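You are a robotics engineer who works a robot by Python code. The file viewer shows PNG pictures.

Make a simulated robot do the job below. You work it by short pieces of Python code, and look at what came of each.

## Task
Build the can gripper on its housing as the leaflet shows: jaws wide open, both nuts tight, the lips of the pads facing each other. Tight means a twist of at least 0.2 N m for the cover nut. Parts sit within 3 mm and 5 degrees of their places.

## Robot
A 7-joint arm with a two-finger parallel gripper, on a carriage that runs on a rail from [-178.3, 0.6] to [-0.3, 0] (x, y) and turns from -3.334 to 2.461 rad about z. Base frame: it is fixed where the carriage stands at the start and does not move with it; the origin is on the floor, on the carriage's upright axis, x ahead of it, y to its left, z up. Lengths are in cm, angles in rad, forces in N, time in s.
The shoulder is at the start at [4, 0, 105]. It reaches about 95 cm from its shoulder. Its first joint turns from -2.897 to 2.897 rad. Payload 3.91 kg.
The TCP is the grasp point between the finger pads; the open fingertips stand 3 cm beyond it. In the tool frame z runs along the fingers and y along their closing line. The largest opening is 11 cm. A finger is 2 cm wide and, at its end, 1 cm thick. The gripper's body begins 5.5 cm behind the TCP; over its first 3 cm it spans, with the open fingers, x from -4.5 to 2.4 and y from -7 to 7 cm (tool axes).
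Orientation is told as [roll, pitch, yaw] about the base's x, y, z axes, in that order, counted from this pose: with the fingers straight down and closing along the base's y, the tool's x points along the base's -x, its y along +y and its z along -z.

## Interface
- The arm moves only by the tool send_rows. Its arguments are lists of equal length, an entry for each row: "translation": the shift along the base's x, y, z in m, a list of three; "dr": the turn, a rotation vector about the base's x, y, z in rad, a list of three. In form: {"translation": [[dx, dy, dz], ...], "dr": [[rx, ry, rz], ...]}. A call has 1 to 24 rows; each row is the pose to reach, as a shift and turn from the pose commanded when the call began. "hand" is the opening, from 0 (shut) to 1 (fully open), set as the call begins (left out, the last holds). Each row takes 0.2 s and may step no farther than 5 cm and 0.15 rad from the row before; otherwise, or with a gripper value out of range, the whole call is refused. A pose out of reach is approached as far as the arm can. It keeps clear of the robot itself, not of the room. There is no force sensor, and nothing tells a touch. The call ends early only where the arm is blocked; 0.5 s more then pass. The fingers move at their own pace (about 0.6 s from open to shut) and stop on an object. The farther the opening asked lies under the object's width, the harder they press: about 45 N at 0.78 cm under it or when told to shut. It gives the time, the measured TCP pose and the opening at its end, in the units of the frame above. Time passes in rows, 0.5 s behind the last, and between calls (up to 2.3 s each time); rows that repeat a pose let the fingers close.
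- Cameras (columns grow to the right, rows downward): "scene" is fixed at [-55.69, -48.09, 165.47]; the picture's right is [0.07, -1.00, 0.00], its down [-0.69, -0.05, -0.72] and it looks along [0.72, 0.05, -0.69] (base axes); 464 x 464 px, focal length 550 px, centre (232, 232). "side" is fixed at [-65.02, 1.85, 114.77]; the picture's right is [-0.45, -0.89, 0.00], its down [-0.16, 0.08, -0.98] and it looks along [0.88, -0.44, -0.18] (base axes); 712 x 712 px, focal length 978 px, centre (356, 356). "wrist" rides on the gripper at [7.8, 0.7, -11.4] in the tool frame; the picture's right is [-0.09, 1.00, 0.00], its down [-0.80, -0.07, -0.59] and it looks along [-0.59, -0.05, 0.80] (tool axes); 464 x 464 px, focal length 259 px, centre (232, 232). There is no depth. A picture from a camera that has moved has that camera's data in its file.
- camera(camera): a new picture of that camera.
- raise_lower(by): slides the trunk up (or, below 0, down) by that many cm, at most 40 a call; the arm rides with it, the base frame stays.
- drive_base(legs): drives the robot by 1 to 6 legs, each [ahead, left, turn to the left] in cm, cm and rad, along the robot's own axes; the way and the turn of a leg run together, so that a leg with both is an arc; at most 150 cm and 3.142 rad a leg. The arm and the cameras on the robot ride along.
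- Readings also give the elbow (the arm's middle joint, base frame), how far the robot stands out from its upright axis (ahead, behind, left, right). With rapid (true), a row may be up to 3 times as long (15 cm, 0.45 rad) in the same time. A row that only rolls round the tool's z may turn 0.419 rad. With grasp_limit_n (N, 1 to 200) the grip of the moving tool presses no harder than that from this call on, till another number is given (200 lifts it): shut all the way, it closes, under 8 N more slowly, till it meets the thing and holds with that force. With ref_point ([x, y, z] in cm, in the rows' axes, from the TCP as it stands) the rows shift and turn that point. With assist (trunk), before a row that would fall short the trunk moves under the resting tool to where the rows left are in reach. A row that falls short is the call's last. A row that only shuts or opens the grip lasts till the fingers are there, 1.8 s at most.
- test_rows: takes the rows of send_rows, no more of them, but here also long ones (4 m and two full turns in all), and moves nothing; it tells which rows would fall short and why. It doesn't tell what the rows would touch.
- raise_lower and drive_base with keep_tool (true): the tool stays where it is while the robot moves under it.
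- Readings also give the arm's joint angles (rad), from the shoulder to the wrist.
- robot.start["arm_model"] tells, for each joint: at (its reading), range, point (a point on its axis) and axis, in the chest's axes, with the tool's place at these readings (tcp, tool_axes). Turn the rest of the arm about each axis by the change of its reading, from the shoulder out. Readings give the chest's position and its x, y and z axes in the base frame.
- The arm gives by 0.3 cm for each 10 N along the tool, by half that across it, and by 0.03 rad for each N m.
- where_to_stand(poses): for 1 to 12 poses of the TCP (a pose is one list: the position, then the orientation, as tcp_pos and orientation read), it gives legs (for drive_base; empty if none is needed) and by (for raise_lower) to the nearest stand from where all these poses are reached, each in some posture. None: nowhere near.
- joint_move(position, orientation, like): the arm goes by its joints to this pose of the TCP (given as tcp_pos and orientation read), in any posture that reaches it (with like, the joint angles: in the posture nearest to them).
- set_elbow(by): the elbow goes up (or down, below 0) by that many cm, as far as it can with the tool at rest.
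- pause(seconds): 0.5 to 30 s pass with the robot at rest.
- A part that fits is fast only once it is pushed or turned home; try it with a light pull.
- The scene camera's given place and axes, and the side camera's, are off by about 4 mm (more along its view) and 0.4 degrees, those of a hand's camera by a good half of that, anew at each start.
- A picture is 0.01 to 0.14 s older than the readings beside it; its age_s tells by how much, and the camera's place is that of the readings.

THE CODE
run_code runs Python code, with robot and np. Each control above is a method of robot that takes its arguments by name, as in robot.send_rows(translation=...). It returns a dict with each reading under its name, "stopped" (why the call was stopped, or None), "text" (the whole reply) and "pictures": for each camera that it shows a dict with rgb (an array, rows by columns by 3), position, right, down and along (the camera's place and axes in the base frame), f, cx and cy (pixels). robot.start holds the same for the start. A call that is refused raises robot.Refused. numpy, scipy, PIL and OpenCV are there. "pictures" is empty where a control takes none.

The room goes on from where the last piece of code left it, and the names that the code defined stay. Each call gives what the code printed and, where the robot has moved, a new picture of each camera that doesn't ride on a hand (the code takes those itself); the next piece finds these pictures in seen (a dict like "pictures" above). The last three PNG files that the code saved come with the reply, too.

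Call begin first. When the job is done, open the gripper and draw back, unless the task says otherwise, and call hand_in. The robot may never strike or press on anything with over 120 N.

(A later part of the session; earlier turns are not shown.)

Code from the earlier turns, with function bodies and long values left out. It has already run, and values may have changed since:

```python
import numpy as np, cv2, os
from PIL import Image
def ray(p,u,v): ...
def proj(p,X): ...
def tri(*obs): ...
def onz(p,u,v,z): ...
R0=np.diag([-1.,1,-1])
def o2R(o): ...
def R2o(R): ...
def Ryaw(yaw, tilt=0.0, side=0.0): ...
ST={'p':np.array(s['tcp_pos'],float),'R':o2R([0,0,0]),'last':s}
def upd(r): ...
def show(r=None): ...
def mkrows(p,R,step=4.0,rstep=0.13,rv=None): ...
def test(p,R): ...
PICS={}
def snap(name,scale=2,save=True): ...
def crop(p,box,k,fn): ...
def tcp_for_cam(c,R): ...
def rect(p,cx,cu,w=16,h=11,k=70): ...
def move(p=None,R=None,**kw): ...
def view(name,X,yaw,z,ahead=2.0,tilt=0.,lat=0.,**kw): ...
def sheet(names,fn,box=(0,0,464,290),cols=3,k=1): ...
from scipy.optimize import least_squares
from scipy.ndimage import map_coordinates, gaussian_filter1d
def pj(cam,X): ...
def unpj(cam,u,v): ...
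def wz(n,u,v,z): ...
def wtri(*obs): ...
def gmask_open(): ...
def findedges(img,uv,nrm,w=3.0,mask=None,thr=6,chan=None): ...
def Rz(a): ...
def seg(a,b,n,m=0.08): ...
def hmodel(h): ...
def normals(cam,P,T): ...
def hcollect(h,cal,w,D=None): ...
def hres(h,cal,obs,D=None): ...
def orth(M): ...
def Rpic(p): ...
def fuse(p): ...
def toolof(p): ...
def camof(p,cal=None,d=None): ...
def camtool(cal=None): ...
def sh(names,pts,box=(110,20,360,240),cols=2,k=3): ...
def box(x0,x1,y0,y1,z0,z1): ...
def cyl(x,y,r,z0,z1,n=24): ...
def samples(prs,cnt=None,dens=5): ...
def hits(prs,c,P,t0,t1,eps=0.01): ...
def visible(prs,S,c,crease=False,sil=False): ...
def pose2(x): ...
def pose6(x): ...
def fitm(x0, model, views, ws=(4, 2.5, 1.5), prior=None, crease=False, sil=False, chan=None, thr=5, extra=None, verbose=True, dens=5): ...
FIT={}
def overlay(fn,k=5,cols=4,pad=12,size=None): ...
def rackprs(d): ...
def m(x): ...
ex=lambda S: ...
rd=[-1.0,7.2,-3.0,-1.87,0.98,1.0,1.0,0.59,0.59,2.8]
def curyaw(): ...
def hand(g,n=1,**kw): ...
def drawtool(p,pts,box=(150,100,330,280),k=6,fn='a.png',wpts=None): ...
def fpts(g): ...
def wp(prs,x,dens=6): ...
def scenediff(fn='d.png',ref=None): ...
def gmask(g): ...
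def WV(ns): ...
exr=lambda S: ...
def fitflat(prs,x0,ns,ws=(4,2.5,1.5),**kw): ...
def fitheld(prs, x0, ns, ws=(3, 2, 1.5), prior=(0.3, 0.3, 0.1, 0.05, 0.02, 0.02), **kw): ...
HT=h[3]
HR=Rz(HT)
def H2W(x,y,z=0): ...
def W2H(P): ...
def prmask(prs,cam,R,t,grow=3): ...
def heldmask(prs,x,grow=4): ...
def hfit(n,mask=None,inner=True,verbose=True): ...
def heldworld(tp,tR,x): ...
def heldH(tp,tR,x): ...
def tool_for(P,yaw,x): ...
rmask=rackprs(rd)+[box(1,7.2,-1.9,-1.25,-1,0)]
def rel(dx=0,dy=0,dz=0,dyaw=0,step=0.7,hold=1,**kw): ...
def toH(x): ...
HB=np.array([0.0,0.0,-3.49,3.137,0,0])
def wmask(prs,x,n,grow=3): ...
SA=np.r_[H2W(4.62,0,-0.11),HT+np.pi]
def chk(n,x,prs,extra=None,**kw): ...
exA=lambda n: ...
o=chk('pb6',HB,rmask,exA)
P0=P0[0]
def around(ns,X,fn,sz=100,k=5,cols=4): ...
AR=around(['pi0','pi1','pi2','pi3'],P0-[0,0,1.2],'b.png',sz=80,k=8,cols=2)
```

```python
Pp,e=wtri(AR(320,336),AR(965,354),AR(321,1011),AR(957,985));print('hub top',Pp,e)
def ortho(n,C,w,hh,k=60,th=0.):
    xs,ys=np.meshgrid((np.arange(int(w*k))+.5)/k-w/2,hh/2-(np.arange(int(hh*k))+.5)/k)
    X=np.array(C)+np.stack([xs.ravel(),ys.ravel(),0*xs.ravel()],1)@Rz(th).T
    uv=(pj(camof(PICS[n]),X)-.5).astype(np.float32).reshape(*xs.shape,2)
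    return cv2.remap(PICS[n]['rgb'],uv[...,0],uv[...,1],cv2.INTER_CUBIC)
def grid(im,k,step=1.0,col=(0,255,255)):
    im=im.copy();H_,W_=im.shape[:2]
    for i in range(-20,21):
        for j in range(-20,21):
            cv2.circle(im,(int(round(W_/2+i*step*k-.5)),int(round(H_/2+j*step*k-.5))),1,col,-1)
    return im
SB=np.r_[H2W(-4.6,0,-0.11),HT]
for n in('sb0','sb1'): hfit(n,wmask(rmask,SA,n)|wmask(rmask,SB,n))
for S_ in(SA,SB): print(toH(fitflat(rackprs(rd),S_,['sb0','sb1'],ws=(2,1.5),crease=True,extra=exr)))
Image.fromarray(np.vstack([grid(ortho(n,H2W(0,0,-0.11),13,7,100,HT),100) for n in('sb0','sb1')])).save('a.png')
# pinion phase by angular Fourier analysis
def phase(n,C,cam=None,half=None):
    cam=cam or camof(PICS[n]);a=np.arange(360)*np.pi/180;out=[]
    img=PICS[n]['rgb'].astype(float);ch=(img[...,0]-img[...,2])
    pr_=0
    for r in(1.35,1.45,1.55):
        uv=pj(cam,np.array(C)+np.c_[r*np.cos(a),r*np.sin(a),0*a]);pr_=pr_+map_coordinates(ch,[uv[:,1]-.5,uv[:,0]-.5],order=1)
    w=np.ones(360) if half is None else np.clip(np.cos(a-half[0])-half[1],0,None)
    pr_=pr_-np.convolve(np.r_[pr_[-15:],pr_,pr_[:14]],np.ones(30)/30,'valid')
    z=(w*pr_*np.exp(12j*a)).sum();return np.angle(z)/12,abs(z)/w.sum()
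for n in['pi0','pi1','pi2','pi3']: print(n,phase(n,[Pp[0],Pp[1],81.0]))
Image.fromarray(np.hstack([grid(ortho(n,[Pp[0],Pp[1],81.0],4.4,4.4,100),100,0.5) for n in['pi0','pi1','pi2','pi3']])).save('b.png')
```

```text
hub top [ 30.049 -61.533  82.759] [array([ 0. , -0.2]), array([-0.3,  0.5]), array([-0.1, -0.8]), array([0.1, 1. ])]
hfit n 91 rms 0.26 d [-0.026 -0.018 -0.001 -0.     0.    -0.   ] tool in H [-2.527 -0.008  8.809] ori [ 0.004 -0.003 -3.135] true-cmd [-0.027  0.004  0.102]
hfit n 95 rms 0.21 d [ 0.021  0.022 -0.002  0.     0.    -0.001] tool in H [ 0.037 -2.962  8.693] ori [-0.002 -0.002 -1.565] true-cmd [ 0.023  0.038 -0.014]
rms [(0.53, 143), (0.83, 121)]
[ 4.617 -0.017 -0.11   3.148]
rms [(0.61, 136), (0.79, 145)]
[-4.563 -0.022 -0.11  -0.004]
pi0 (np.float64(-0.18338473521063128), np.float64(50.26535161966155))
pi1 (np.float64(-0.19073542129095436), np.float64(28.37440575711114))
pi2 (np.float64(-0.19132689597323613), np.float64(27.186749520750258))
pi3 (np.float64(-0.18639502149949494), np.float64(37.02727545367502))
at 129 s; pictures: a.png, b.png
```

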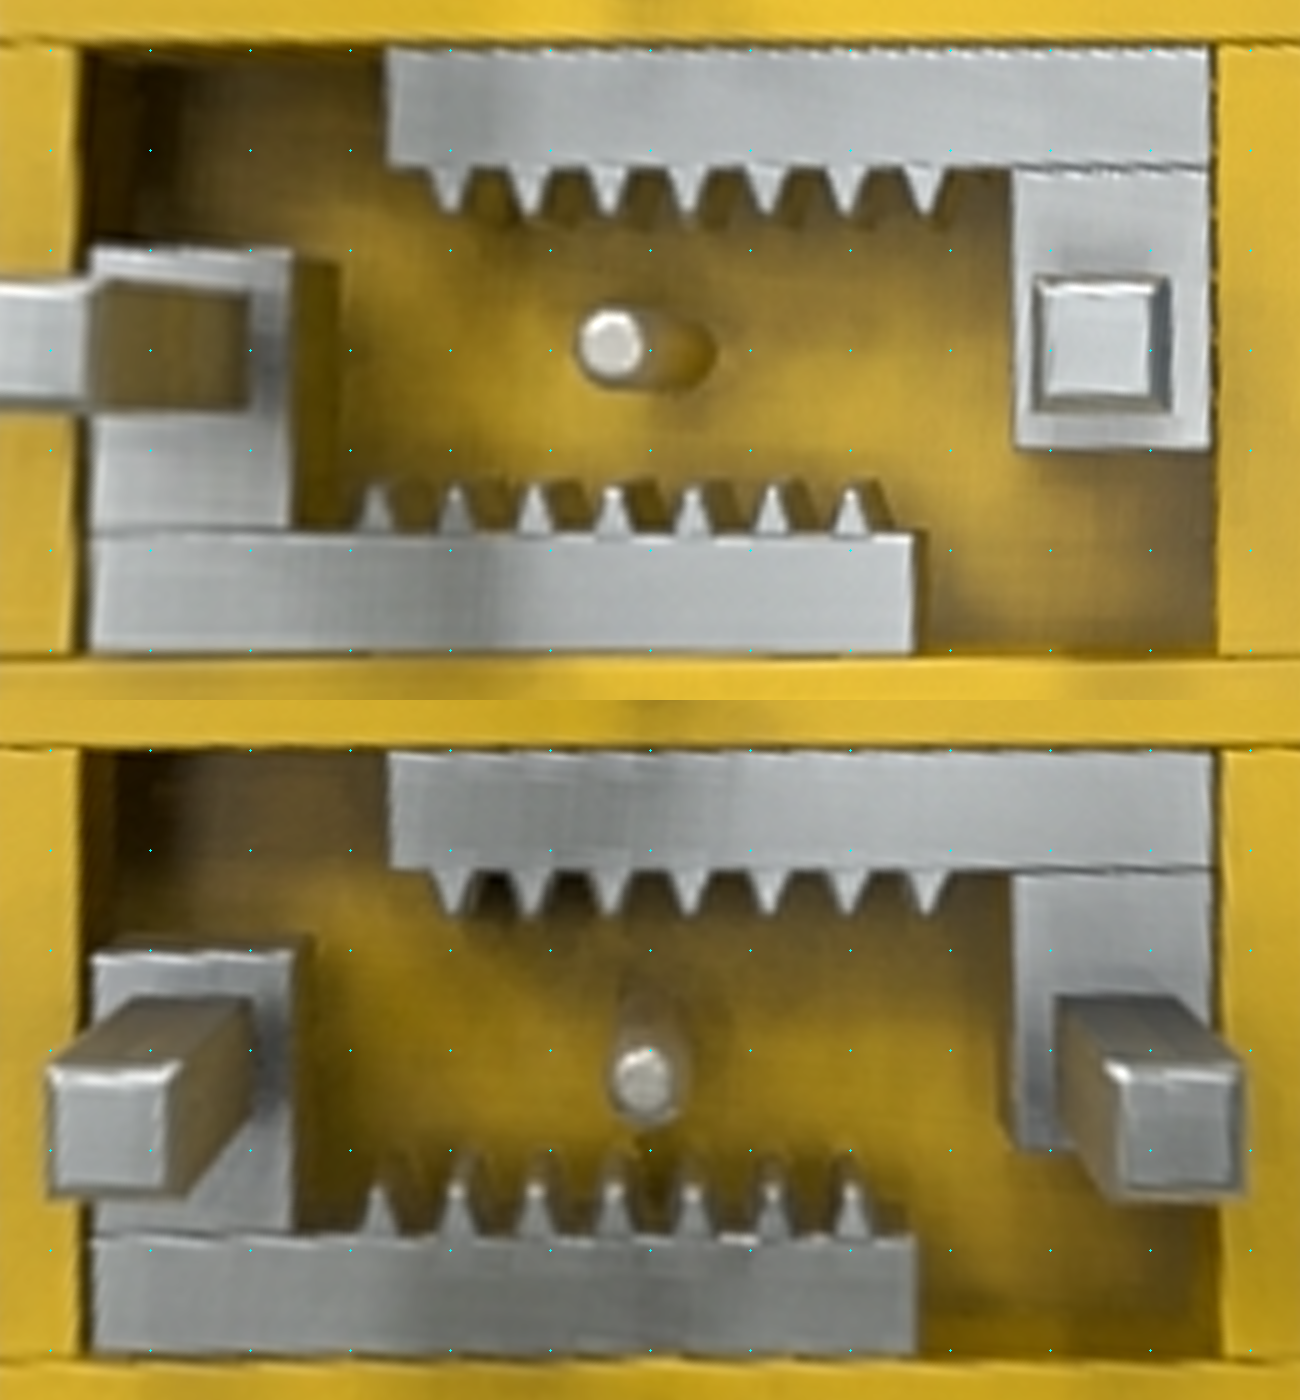

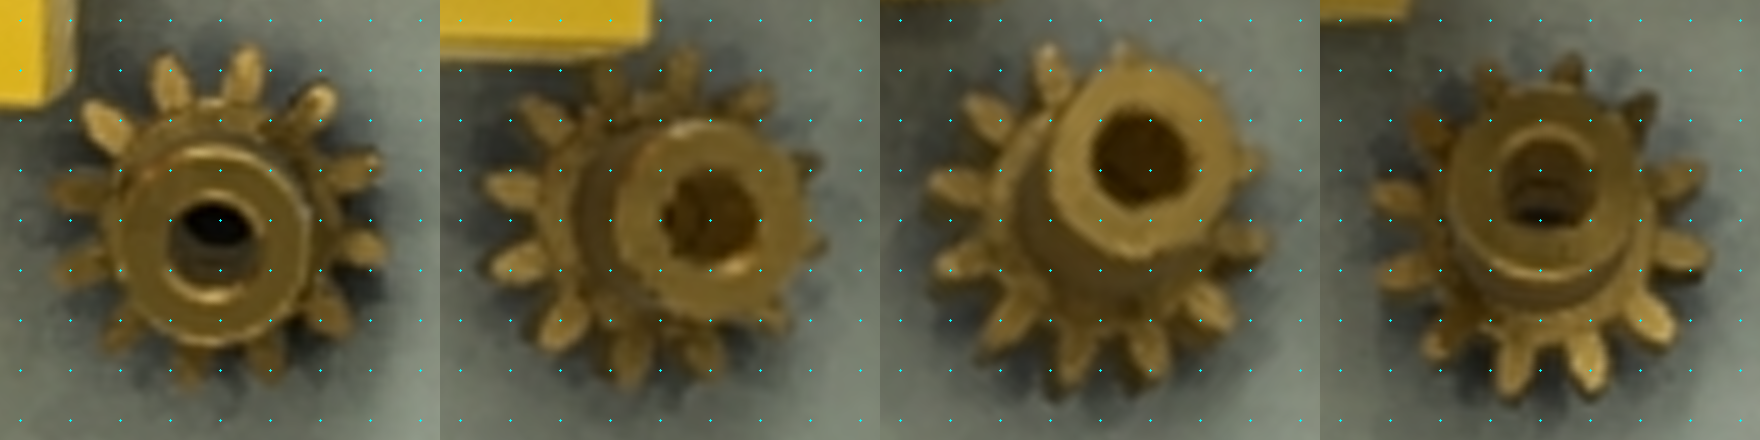

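```python
ns=['c0','c1','c2','c3','c4','c7','c8','c10','sa0','sa1','sb0','sb1']
blue=lambda im:im[...,2]
PINS={}
for nm,(x0,y0,r0,zb) in {'pin':(0,0,0.33,-1.1),'s+':(0,4.2,0.28,0),'s-':(0,-4.2,0.28,0)}.items():
    def m(x): return [cyl(0,0,x[3],zb-x[2],0,16)],[(HR,H2W(x[0],x[1],x[2]))]*len(ns)
    x=fitm([x0,y0,1.35,r0],m,WV(ns),ws=(3,2,1.5),chan=blue,extra=lambda S:S[4]!=1,verbose=False,dens=8);print(nm,x,FIT['sd']);PINS[nm]=x
    overlay(nm[-1].replace('+','p').replace('-','m')+'.png',k=7,cols=6,size=36)
```

```text
pin [-0.009  0.027  1.138  0.288] [0.005 0.006 0.031 0.004]
s+ [-0.024  4.257  1.094  0.262] [0.006 0.005 0.037 0.004]
s- [-0.015 -4.188  1.268  0.228] [0.006 0.008 0.035 0.005]
at 129 s; pictures: n.png, p.png, m.png
```

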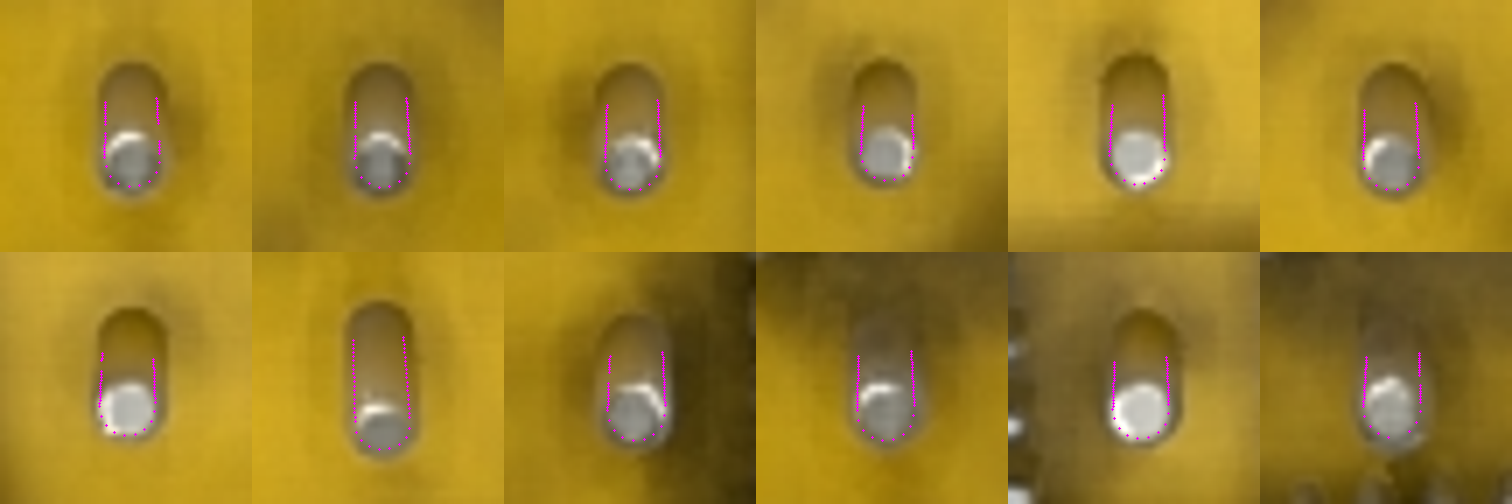

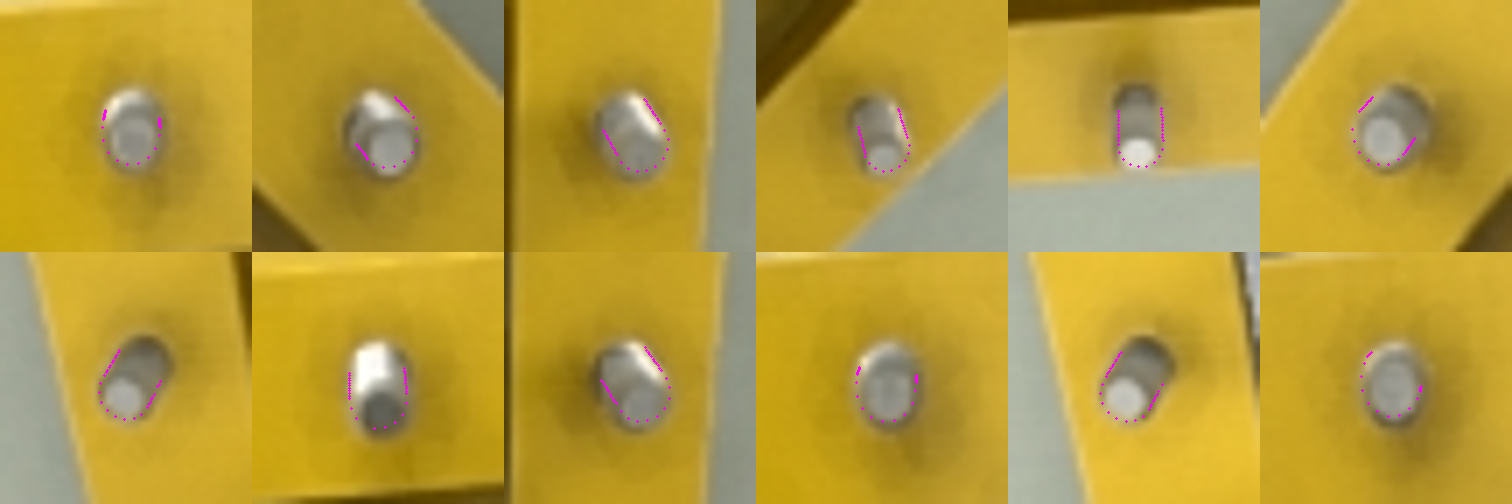

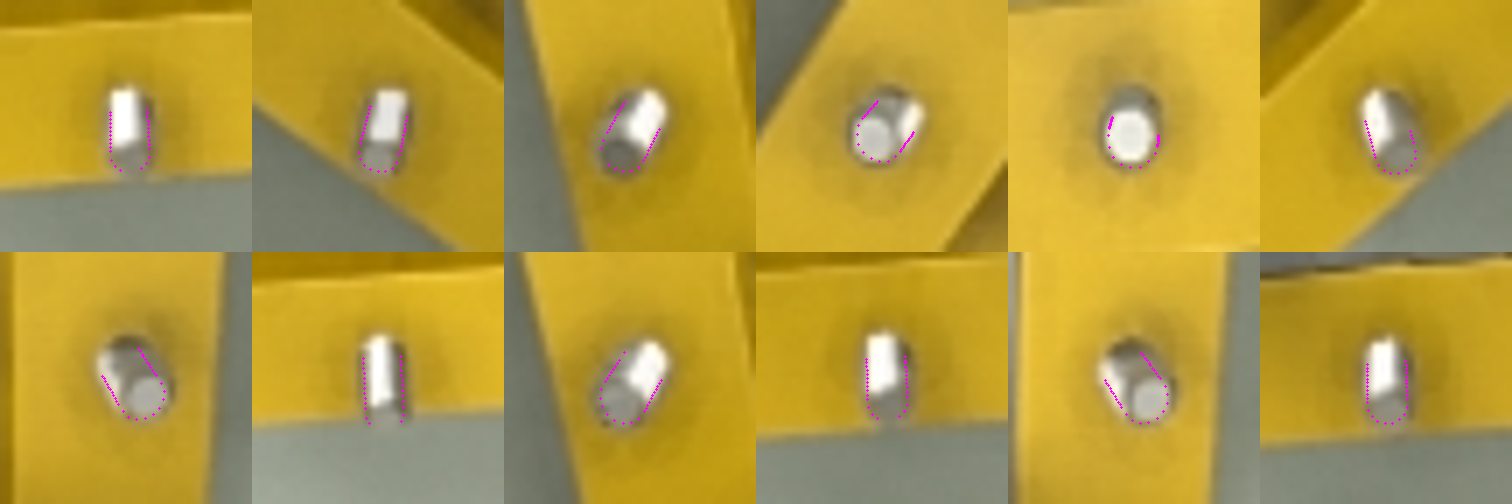

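```python
def rings(rs,n=32):
    a=(np.arange(n)+.5)*2*np.pi/n;P=[];T=[]
    for r,z in rs: P.append(np.c_[r*np.cos(a),r*np.sin(a),np.full(n,z)]);T.append(np.c_[-np.sin(a),np.cos(a),0*a])
    return np.vstack(P),np.vstack(T)
def fitring(x0,fn,views,ws=(2.5,1.5,1.2),chan=None,thr=4,prior=None,sel=None):
    # fn(x)->(P,T) world points
    x=np.array(x0,float)
    for w in ws:
        P,T=fn(x);obs=[]
        for img,cam,mask in views:
            uv,nr=normals(cam,P,T);e,ok,g=findedges(img,uv,nr,w,mask,thr,chan)
            if sel is not None: ok&=sel(P,cam)
            obs.append((ok,e[ok],nr[ok]))
        rs=lambda y:[((pj(cam,fn(y)[0][ok])-e)*nr).sum(1) for (img,cam,mask),(ok,e,nr) in zip(views,obs)]
        o=least_squares(lambda y:np.hstack(rs(y)+([(y-x0)/np.array(prior)*0.7] if prior is not None else [])),x,loss='soft_l1',f_scale=0.5);x=o.x
    print('ring rms',[(round(float(np.sqrt(np.mean(r**2))),2),len(r)) for r in rs(x) if len(r)])
    return x
def f(x):
    P,T=rings([(x[3],0),(x[4],0)]);return P+x[:3],T
x=fitring([30.05,-61.53,82.76,0.88,0.42],f,WV(['pi0','pi1','pi2','pi3']));print(x)
PN=x[:3].copy();PR=x[3:].copy()
move([30,-60,93],Ryaw(0.3),hand=0.3)
move([PN[0],PN[1],92.5],Ryaw(-0.187-np.pi/6))
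move([PN[0],PN[1],88.5],step=1.5,hold=2)
p=snap('gp0',save=False)
drawtool(p,None,box=(170,110,310,250),k=7,wpts=f(x)[0])
```

```text
ring rms [(0.37, 63), (0.6, 61), (0.72, 61), (0.76, 55)]
[ 30.038 -61.533  82.827   0.916   0.417]
t 131.7 pos [29.98, -59.98, 92.94] ori [-0.003, -0.002, 0.302] gap 3.27 q [1.367, 0.904, 0.38, 1.168, -0.328, 1.126, -1.281] stop None | cmd [ 30. -60.  93.] [0.  0.  0.3]
t 133.7 pos [30.07, -61.47, 92.49] ori [0.0, -0.003, -0.712] gap 3.27 q [1.246, 0.927, 0.15, 1.091, -0.131, 1.131, -0.389] stop None | cmd [ 30.038 -61.533  92.5  ] [ 0.     0.    -0.711]
t 134.8 pos [29.91, -61.59, 88.41] ori [0.001, -0.003, -0.708] gap 3.27 q [1.244, 0.976, 0.141, 1.11, -0.133, 1.059, -0.391] stop None | cmd [ 30.038 -61.533  88.5  ] [ 0.     0.    -0.711]
at 135 s; pictures: scene, side, a.png
```

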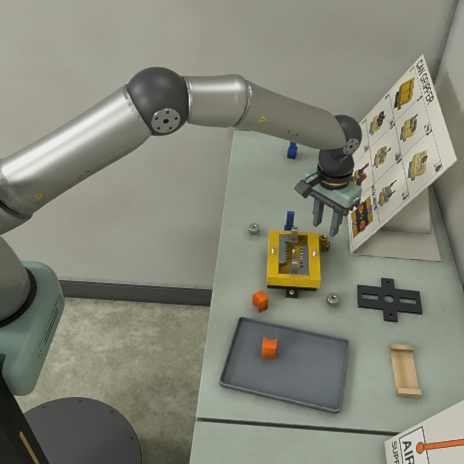

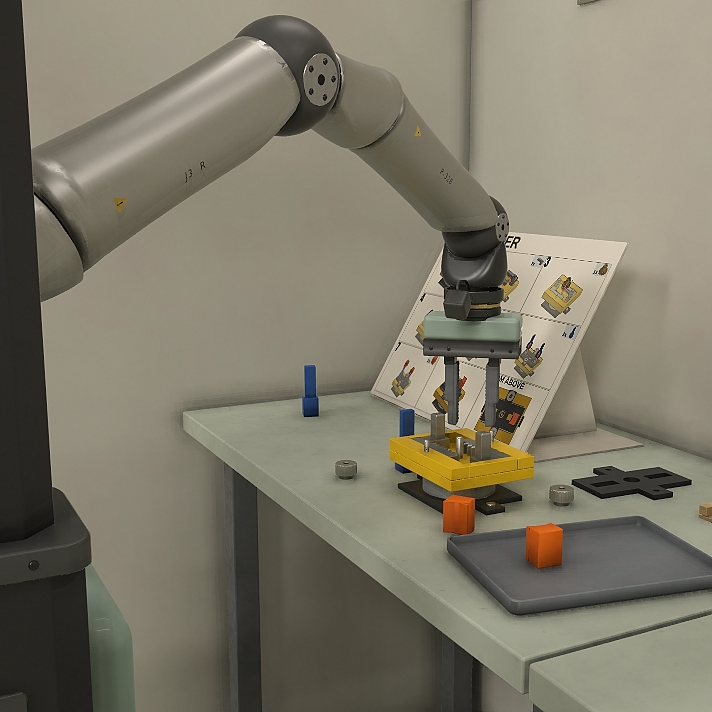

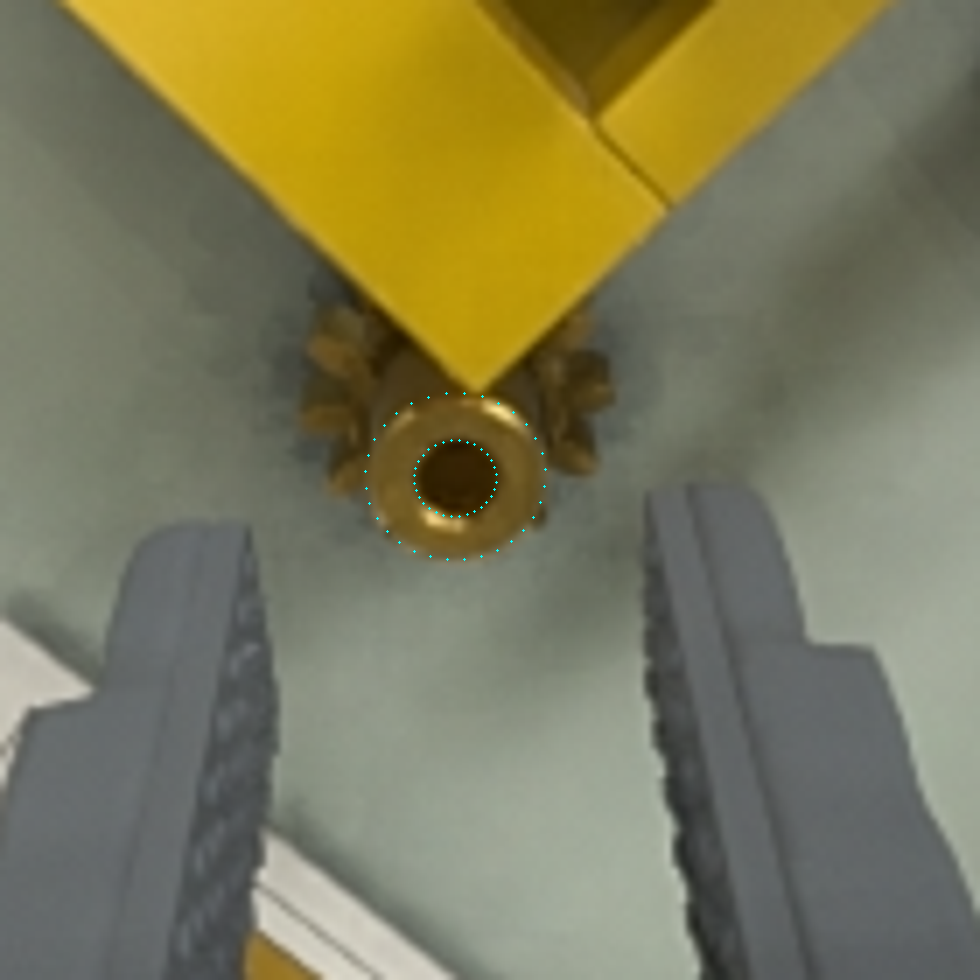

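```python
def camH():
    c,Rc,f_,k=camtool();return (R0@c,R0@Rc,f_,k)
def HV(ns): return [(PICS[n]['rgb'],camH(),gmask(PICS[n]['gap'])) for n in ns]
def drawH(n,pts,box=(190,140,290,260),k=9,fn='a.png'):
    im=np.array(Image.fromarray(PICS[n]['rgb']).crop(box).resize(((box[2]-box[0])*k,(box[3]-box[1])*k),Image.BICUBIC))
    for q in pj(camH(),pts): cv2.circle(im,tuple(np.round((q-box[:2])*k-.5).astype(int).tolist()),1,(0,255,255),-1)
    if fn: Image.fromarray(im).save(fn)
    return im
move([PN[0],PN[1],84.4],step=1.2,hold=1)
snap('gp1',save=False)
hand(0,n=6,grasp_limit_n=30)
snap('gp2',save=False);zg=toolof(PICS['gp2'])[0][2];print(zg)
move([PN[0]+0.3,PN[1]-0.3,86],step=1.0)
move([PN[0]+0.3,PN[1]-0.3,94],step=2.5,hold=1)
snap('gp3',save=False)
zt=PN[2]-zg
def f(x):
    P,T=rings([(PR[0],0),(PR[1],0)]);return P+[x[0],x[1],zt],T
ims=[]
for n in('gp1','gp2','gp3'):
    x=fitring([0,0],f,HV([n]));print(x,phase(n,[x[0],x[1],zt-1.8],camH(),half=(np.pi,0.3)))
    ims.append(drawH(n,f(x)[0],box=(200,140,280,250),k=8,fn=None))
Image.fromarray(np.hstack(ims)).save('a.png')
```

```text
t 136.0 pos [29.93, -61.55, 84.39] ori [0.001, -0.002, -0.708] gap 3.27 q [1.255, 1.033, 0.162, 1.122, -0.166, 0.997, -0.372] stop None | cmd [ 30.038 -61.533  84.4  ] [ 0.     0.    -0.711]
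t 137.9 pos [29.92, -61.54, 84.38] ori [0.001, -0.003, -0.708] gap 1.72 q [1.255, 1.033, 0.162, 1.122, -0.166, 0.997, -0.372] stop None | cmd [ 30.038 -61.533  84.4  ] [ 0.     0.    -0.711]
84.39670084320022
t 138.8 pos [30.34, -61.72, 86.07] ori [0.001, -0.003, -0.708] gap 1.72 q [1.251, 1.021, 0.164, 1.096, -0.161, 1.035, -0.375] stop None | cmd [ 30.338 -61.833  86.   ] [ 0.     0.    -0.711]
t 140.0 pos [30.25, -61.96, 94.0] ori [0.001, -0.002, -0.708] gap 1.72 q [1.251, 0.925, 0.166, 1.049, -0.141, 1.176, -0.389] stop None | cmd [ 30.338 -61.833  94.   ] [ 0.     0.    -0.711]
ring rms [(0.49, 61)]
[ 0.056 -0.052] (np.float64(0.21681222505632056), np.float64(4.77159313443148))
ring rms [(0.51, 35)]
[ 0.067 -0.013] (np.float64(0.260393205592179), np.float64(5.168908527464973))
ring rms [(0.33, 45)]
[ 0.074 -0.013] (np.float64(-0.2528996538497819), np.float64(9.81580141827221))
at 140 s; pictures: scene, side, a.png
```

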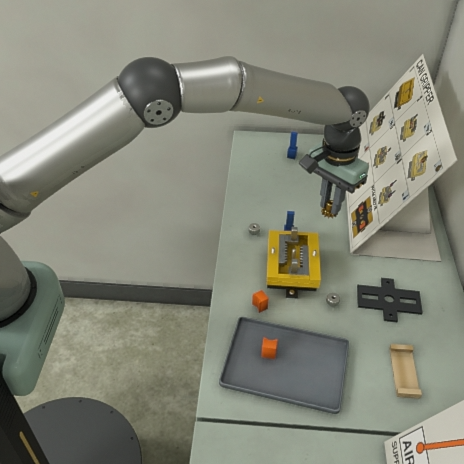

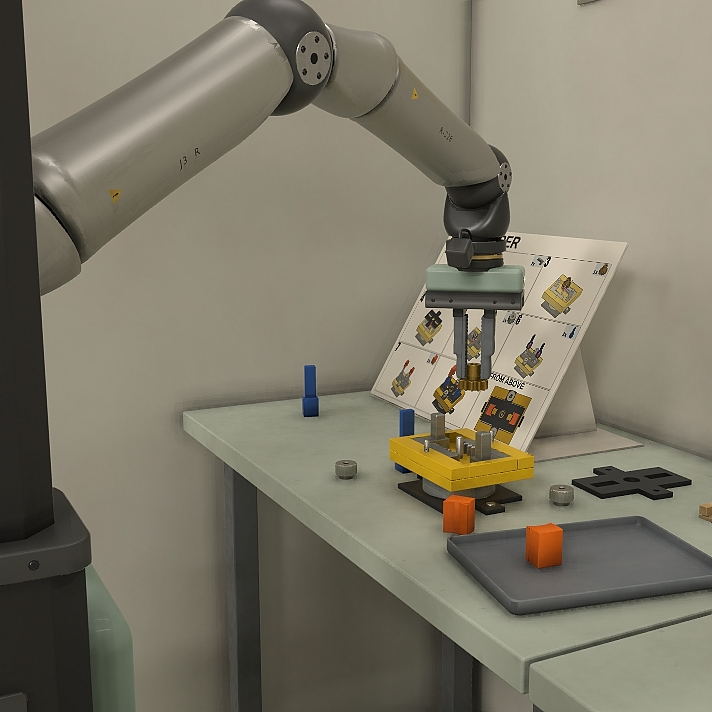

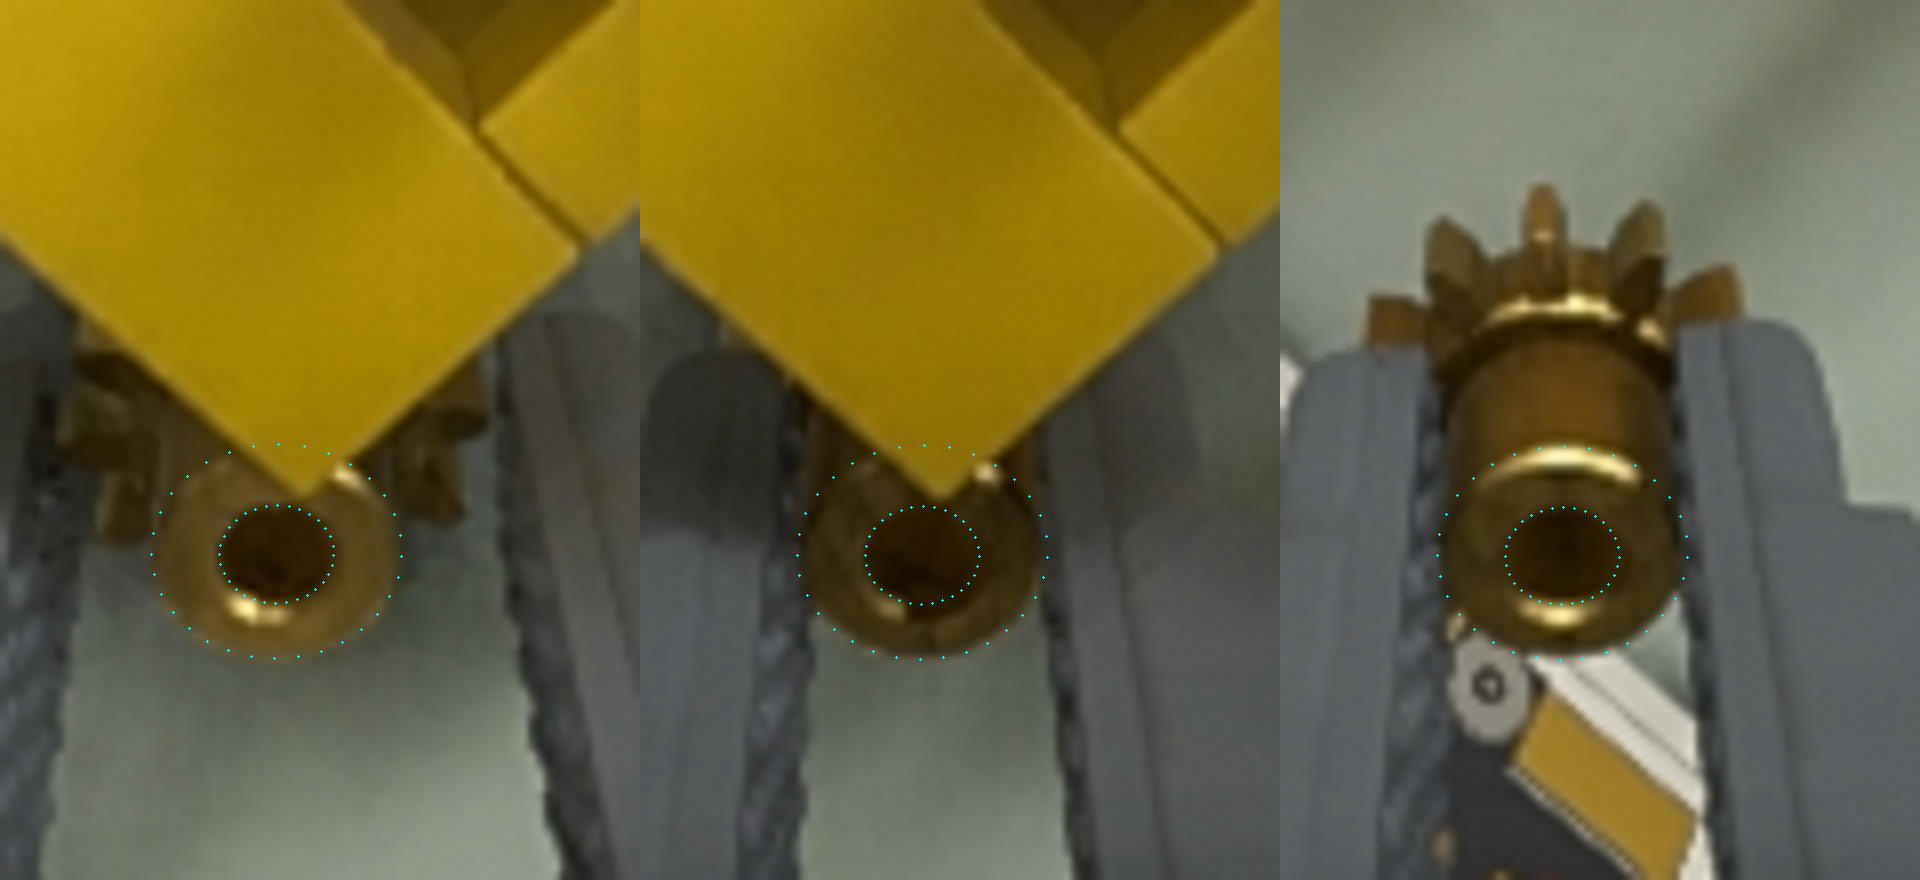

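```python
tips=[(200+(1543-1280)/8,140+184/8),(200+(1440-1280)/8,140+217/8),(200+(1648-1280)/8,140+201/8),(200+(1368-1280)/8,140+296/8),(200+(1731-1280)/8,140+264/8)]
for u,v in tips:
    c,d=unpj(camH(),u,v);X=c+d*(-4.4-c[2])/d[2];X=X[:2]-[0.07,-0.013];print(np.linalg.norm(X),np.degrees(np.arctan2(-X[1],-X[0])))
HP=np.array([0.07,-0.013,-4.4,0,0,0])
pmask=[cyl(0,0,1.8,0,1.05),cyl(0,0,0.95,1,2.85)]
exAB=lambda n:wmask(rmask,SA,n)|wmask(rmask,SB,n)
tp,tR=tool_for(H2W(0,0.01,1.9),HT-np.pi/2,HP);print(tp,R2o(tR))
move([tp[0],tp[1],94.5],tR)
move(tp,tR,step=1.0,hold=1)
o=chk('pp0',HP,pmask,exAB)
crop(PICS['pp0'],(130,60,350,260),5,'a.png')
```

```text
1.717217718275599 -0.5063581174240934
1.7280555103073663 28.697934321865716
1.720572732728204 -29.09330023302183
1.741751763147121 59.213757345335
1.7362934835590207 -58.38312359261977
[ 22.226 -54.741  91.593] [ 0.     0.    -1.576]
t 141.9 pos [22.3, -54.79, 94.6] ori [0.001, 0.003, -1.575] gap 1.72 q [1.225, 0.658, -0.038, 1.529, 0.033, 0.958, 0.302] stop None | cmd [ 22.226 -54.741  94.5  ] [ 0.     0.    -1.576]
t 142.8 pos [22.24, -54.93, 91.62] ori [0.001, 0.003, -1.573] gap 1.72 q [1.241, 0.7, -0.016, 1.545, 0.017, 0.897, 0.311] stop None | cmd [ 22.226 -54.741  91.593] [ 0.     0.    -1.576]
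hfit n 59 rms 0.25 d [ 0.058  0.021  0.059 -0.    -0.    -0.   ] tool in H [0.07  0.034 6.351] ori [ 0.002  0.003 -1.569] true-cmd [ 0.057 -0.046  0.051]
  held in H [ 0.067 -0.021  1.951  0.002  0.003 -1.569]
at 143 s; pictures: scene, side, a.png
```

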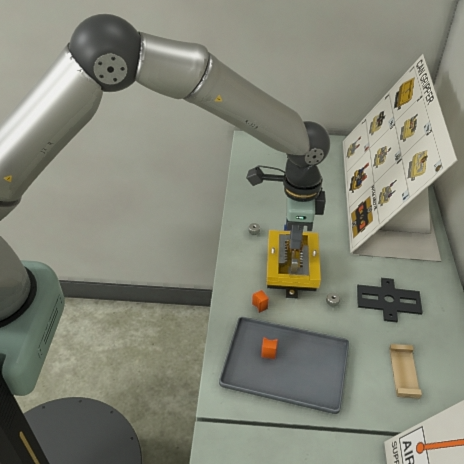

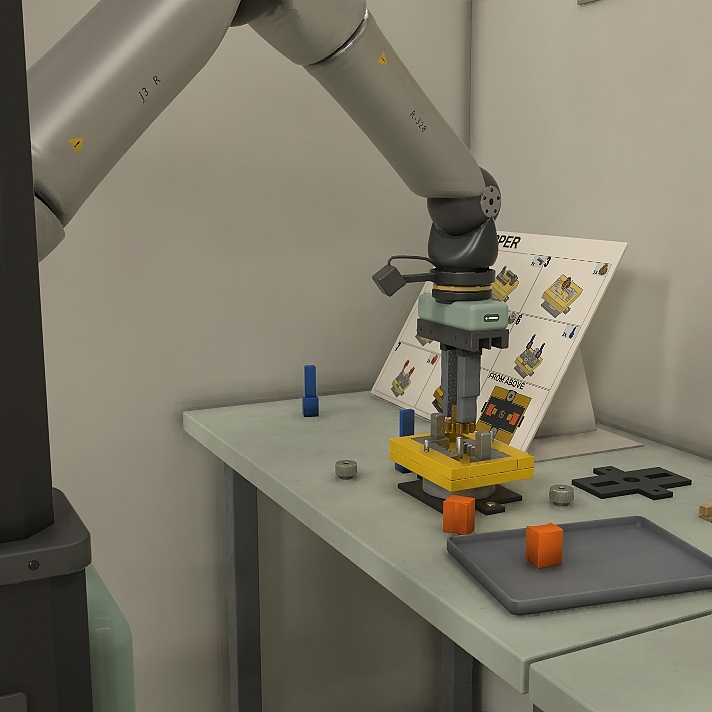

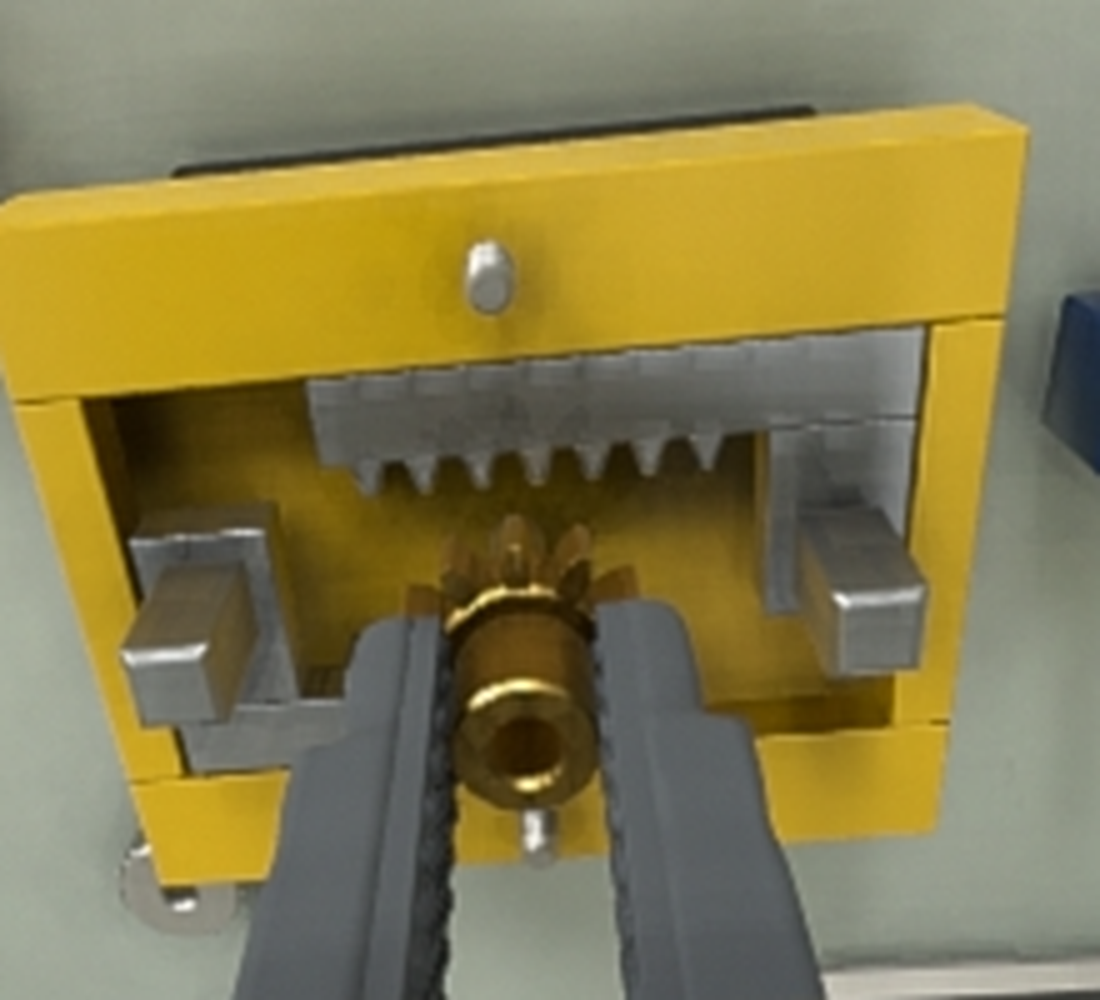

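```python
rel(dx=-0.01-o[0],dy=0.02-o[1],dz=1.5-o[2],step=0.3)
o=chk('pp1',HP,pmask,exAB)
rel(dx=-0.01-o[0],dy=0.02-o[1],dz=-0.3,step=0.15)
o=chk('pp2',HP,pmask,exAB)
zc=o[2]
for dz in(-0.35,-0.6,-0.4,-0.45):
    rel(dz=dz,step=0.2);zc+=dz
    o=chk('pp3',HP,pmask,exAB)
    if o[2]-zc>0.15: print('resists');break
crop(PICS['pp3'],(130,60,350,260),5,'a.png')
```

```text
t 143.6 pos [22.05, -54.8, 91.1] ori [0.001, 0.003, -1.573] gap 1.72 q [1.241, 0.703, -0.016, 1.553, 0.017, 0.887, 0.309] stop None | cmd [ 22.149 -54.701  91.142] [ 0.     0.    -1.576]
hfit n 57 rms 0.23 d [ 0.018  0.05   0.05  -0.     0.    -0.   ] tool in H [-0.057  0.135  5.899] ori [ 0.002  0.004 -1.569] true-cmd [0.008 0.015 0.05 ]
  held in H [-0.063  0.081  1.498  0.002  0.004 -1.569]
t 144.5 pos [22.13, -54.86, 90.84] ori [0.001, 0.003, -1.573] gap 1.72 q [1.241, 0.71, -0.016, 1.552, 0.017, 0.881, 0.309] stop None | cmd [ 22.202 -54.762  90.842] [ 0.     0.    -1.576]
hfit n 56 rms 0.24 d [ 0.018  0.053 -0.032 -0.     0.    -0.   ] tool in H [-0.037  0.081  5.551] ori [ 0.001  0.002 -1.569] true-cmd [-0.026  0.022  0.002]
  held in H [-0.045  0.021  1.151  0.001  0.002 -1.569]
t 145.3 pos [22.03, -54.84, 90.39] ori [0.001, 0.003, -1.573] gap 1.72 q [1.241, 0.717, -0.017, 1.553, 0.019, 0.874, 0.309] stop None | cmd [ 22.202 -54.762  90.492] [ 0.     0.    -1.576]
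hfit n 52 rms 0.23 d [ 0.001  0.006  0.008 -0.     0.    -0.   ] tool in H [-0.03   0.057  5.17 ] ori [ 0.002  0.003 -1.569] true-cmd [-0.019 -0.002 -0.029]
  held in H [-0.036  0.002  0.77   0.002  0.003 -1.569]
t 146.2 pos [22.21, -54.8, 90.04] ori [0.001, 0.003, -1.573] gap 1.72 q [1.239, 0.726, -0.017, 1.555, 0.019, 0.864, 0.309] stop None | cmd [ 22.202 -54.762  89.892] [ 0.     0.    -1.576]
hfit n 56 rms 0.33 d [ 0.063  0.01  -0.025 -0.    -0.    -0.001] tool in H [0.044 0.069 4.616] ori [ 0.001  0.003 -1.569] true-cmd [0.055 0.01  0.017]
  held in H [ 0.037  0.013  0.216  0.001  0.003 -1.569]
t 146.9 pos [22.22, -54.84, 89.32] ori [0.001, 0.003, -1.573] gap 1.72 q [1.239, 0.731, -0.017, 1.557, 0.019, 0.855, 0.309] stop None | cmd [ 22.202 -54.762  89.492] [ 0.     0.    -1.576]
hfit n 56 rms 0.24 d [ 0.043  0.013  0.02  -0.    -0.    -0.   ] tool in H [0.043 0.061 4.164] ori [ 0.002  0.003 -1.569] true-cmd [ 0.055  0.002 -0.035]
  held in H [ 0.039  0.005 -0.236  0.002  0.003 -1.569]
t 147.8 pos [22.31, -54.73, 88.96] ori [0.001, 0.003, -1.573] gap 1.72 q [1.239, 0.738, -0.017, 1.56, 0.021, 0.845, 0.307] stop None | cmd [ 22.202 -54.762  89.042] [ 0.     0.    -1.576]
hfit n 55 rms 0.24 d [ 0.019  0.007 -0.048 -0.     0.    -0.   ] tool in H [0.029 0.081 3.686] ori [ 0.002  0.003 -1.568] true-cmd [ 0.04   0.021 -0.063]
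  held in H [ 0.024  0.024 -0.714  0.002  0.003 -1.568]
at 148 s; pictures: scene, side, a.png
```

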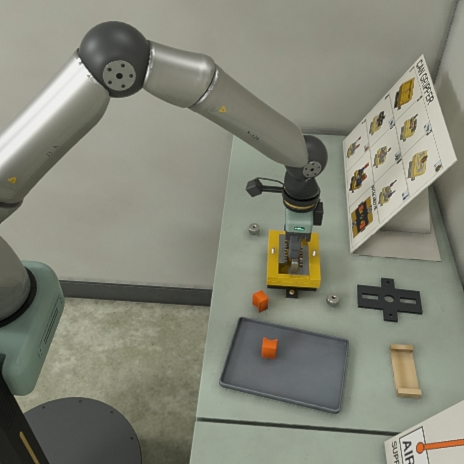

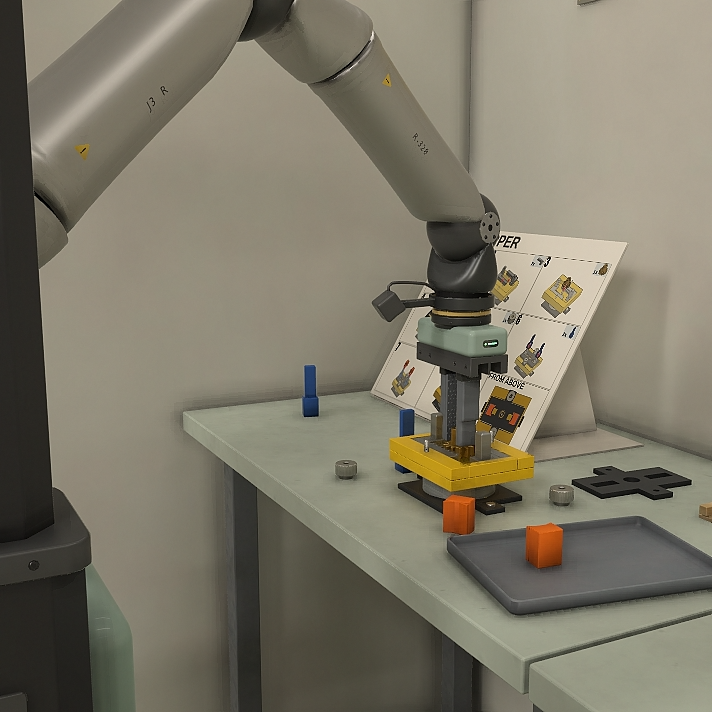

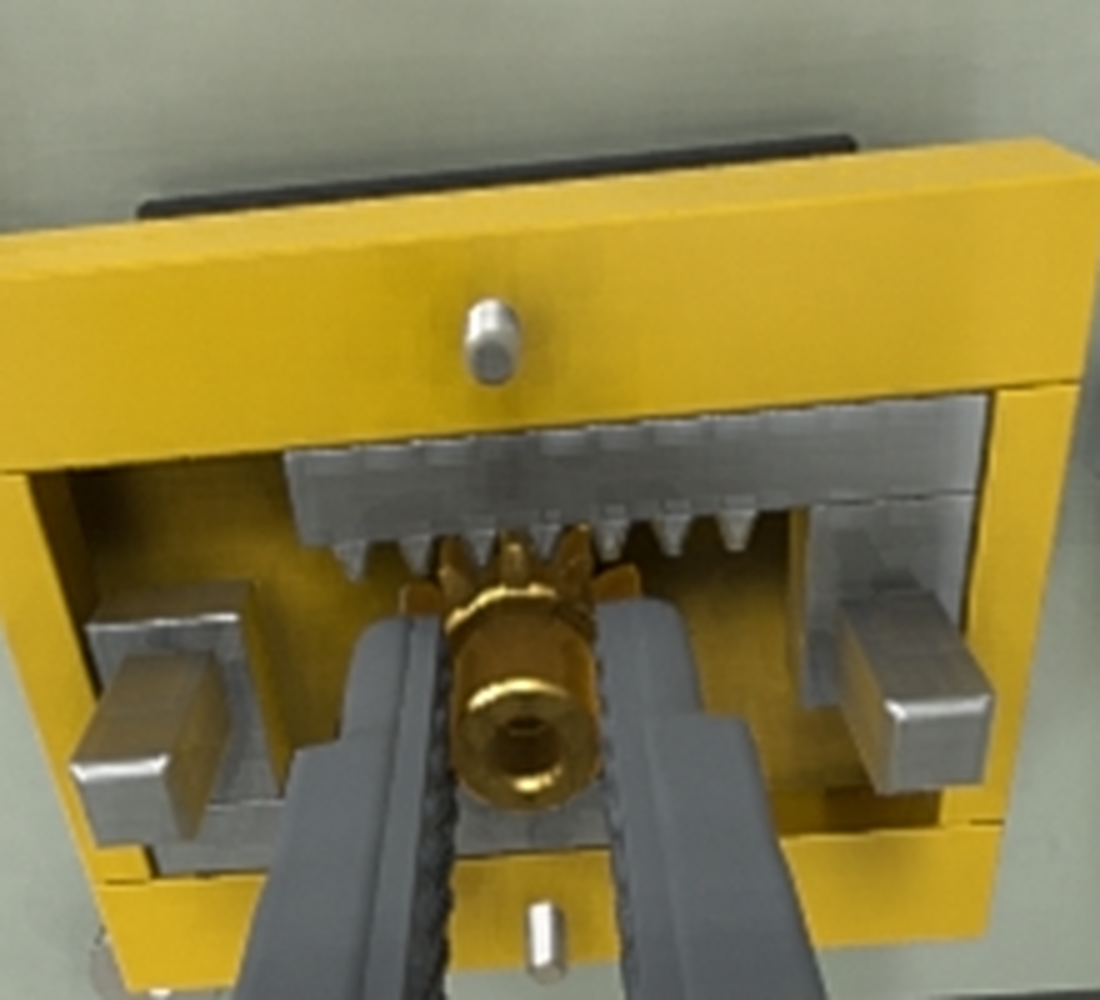

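```python
rel(dz=-0.38,step=0.15)
o=chk('pp4',HP,pmask,exAB)
rel(dz=-0.17,step=0.15)
o=chk('pp5',HP,pmask,exAB)
rel(dz=0.1)
hand(0.28,n=3)
rel(dz=5.5,step=1.5)
hand(1.0,n=3)
view('sp0',H2W(0,0),-np.pi/2,94,3)
CV=[15.9,-74.0]
move([14,-64,96])
view('cv0',CV,-np.pi/2,92,2.5)
print(ST['last']['text'])
crop(PICS['sp0'],(120,20,350,240),4,'a.png')
crop(PICS['cv0'],(0,0,464,300),3,'b.png')
```

```text
t 148.7 pos [22.22, -54.73, 88.67] ori [0.001, 0.003, -1.573] gap 1.72 q [1.239, 0.744, -0.017, 1.56, 0.021, 0.84, 0.307] stop None | cmd [ 22.202 -54.762  88.662] [ 0.     0.    -1.576]
hfit n 51 rms 0.30 d [ 0.048  0.027 -0.001 -0.    -0.    -0.   ] tool in H [0.03  0.087 3.379] ori [ 0.001  0.003 -1.569] true-cmd [0.041 0.028 0.01 ]
  held in H [ 0.022  0.029 -1.021  0.001  0.003 -1.569]
t 149.4 pos [22.17, -54.75, 88.67] ori [0.001, 0.001, -1.573] gap 1.72 q [1.239, 0.745, -0.019, 1.562, 0.021, 0.838, 0.307] stop None | cmd [ 22.202 -54.762  88.492] [ 0.     0.    -1.576]
hfit n 49 rms 0.26 d [ 0.043  0.034  0.026 -0.    -0.     0.   ] tool in H [0.026 0.095 3.287] ori [ 0.001  0.001 -1.569] true-cmd [0.038 0.036 0.087]
  held in H [ 0.02   0.032 -1.114  0.001  0.001 -1.569]
t 149.9 pos [22.17, -54.75, 88.67] ori [0.001, 0.001, -1.573] gap 1.72 q [1.239, 0.745, -0.019, 1.562, 0.021, 0.838, 0.307] stop None | cmd [ 22.202 -54.762  88.592] [ 0.     0.    -1.576]
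t 150.9 pos [22.17, -54.75, 88.67] ori [0.001, 0.001, -1.573] gap 3.15 q [1.239, 0.745, -0.019, 1.562, 0.021, 0.838, 0.307] stop None | cmd [ 22.202 -54.762  88.592] [ 0.     0.    -1.576]
t 152.1 pos [22.07, -54.8, 94.14] ori [0.001, 0.001, -1.573] gap 3.15 q [1.234, 0.663, -0.028, 1.534, 0.024, 0.946, 0.304] stop None | cmd [ 22.202 -54.762  94.092] [ 0.     0.    -1.576]
t 153.5 pos [22.07, -54.8, 94.13] ori [0.001, 0.001, -1.573] gap 10.99 q [1.234, 0.663, -0.026, 1.534, 0.024, 0.946, 0.304] stop None | cmd [ 22.202 -54.762  94.092] [ 0.     0.    -1.576]
t 154.2 pos [22.14, -57.79, 94.05] ori [0.001, 0.003, -1.573] gap 10.99 q [1.248, 0.735, -0.031, 1.407, 0.028, 1.005, 0.288] stop None | cmd [ 22.213 -57.821  94.   ] [ 0.     0.    -1.571]
t 155.2 pos [13.9, -64.04, 96.07] ori [0.003, 0.003, -1.573] gap 10.99 q [1.395, 0.827, -0.045, 1.169, 0.042, 1.148, 0.131] stop None | cmd [ 14. -64.  96.] [ 0.     0.    -1.571]
t 156.6 pos [15.26, -73.01, 93.22] ori [0.002, 0.002, -1.572] gap 10.99 q [1.408, 1.349, -0.086, 0.218, 0.086, 1.576, 0.147] stop None | cmd [ 15.9 -76.5  92. ] [ 0.     0.    -1.571]
!! off by [-0.64  3.49  1.22] ['out of reach, approached as far as the arm can: row 3 (row 3: the arm is stretched; short by 0.4 cm and 0.0 rad)']
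time_s: 156.6
tcp_pos: [15.26, -73.01, 93.22]
orientation: [0.002, 0.002, -1.572]
finger_gap: 10.99
joint angles: [1.408, 1.349, -0.086, 0.218, 0.086, 1.576, 0.147]
elbow: [9.9, -37.7, 109.75]
out of reach, approached as far as the arm can: row 3 (row 3: the arm is stretched; short by 0.4 cm and 0.0 rad)
joints allow a turn about the tool's z of: [2.793, -3.142]
trunk travel left (down, up): [-49.5, 9.5]
robot x, y, heading: [0.19, -0.08, -0.001]
stands out: [22.3, 199.4, 22.0, 77.5]
chest position: [-0.06, 0.01, 105.05]
chest axes: [[1.0, 0.0, 0.0], [0.0, 1.0, 0.0], [0.0, 0.0, 1.0]]
at 157 s; pictures: scene, side, a.png, b.png
```

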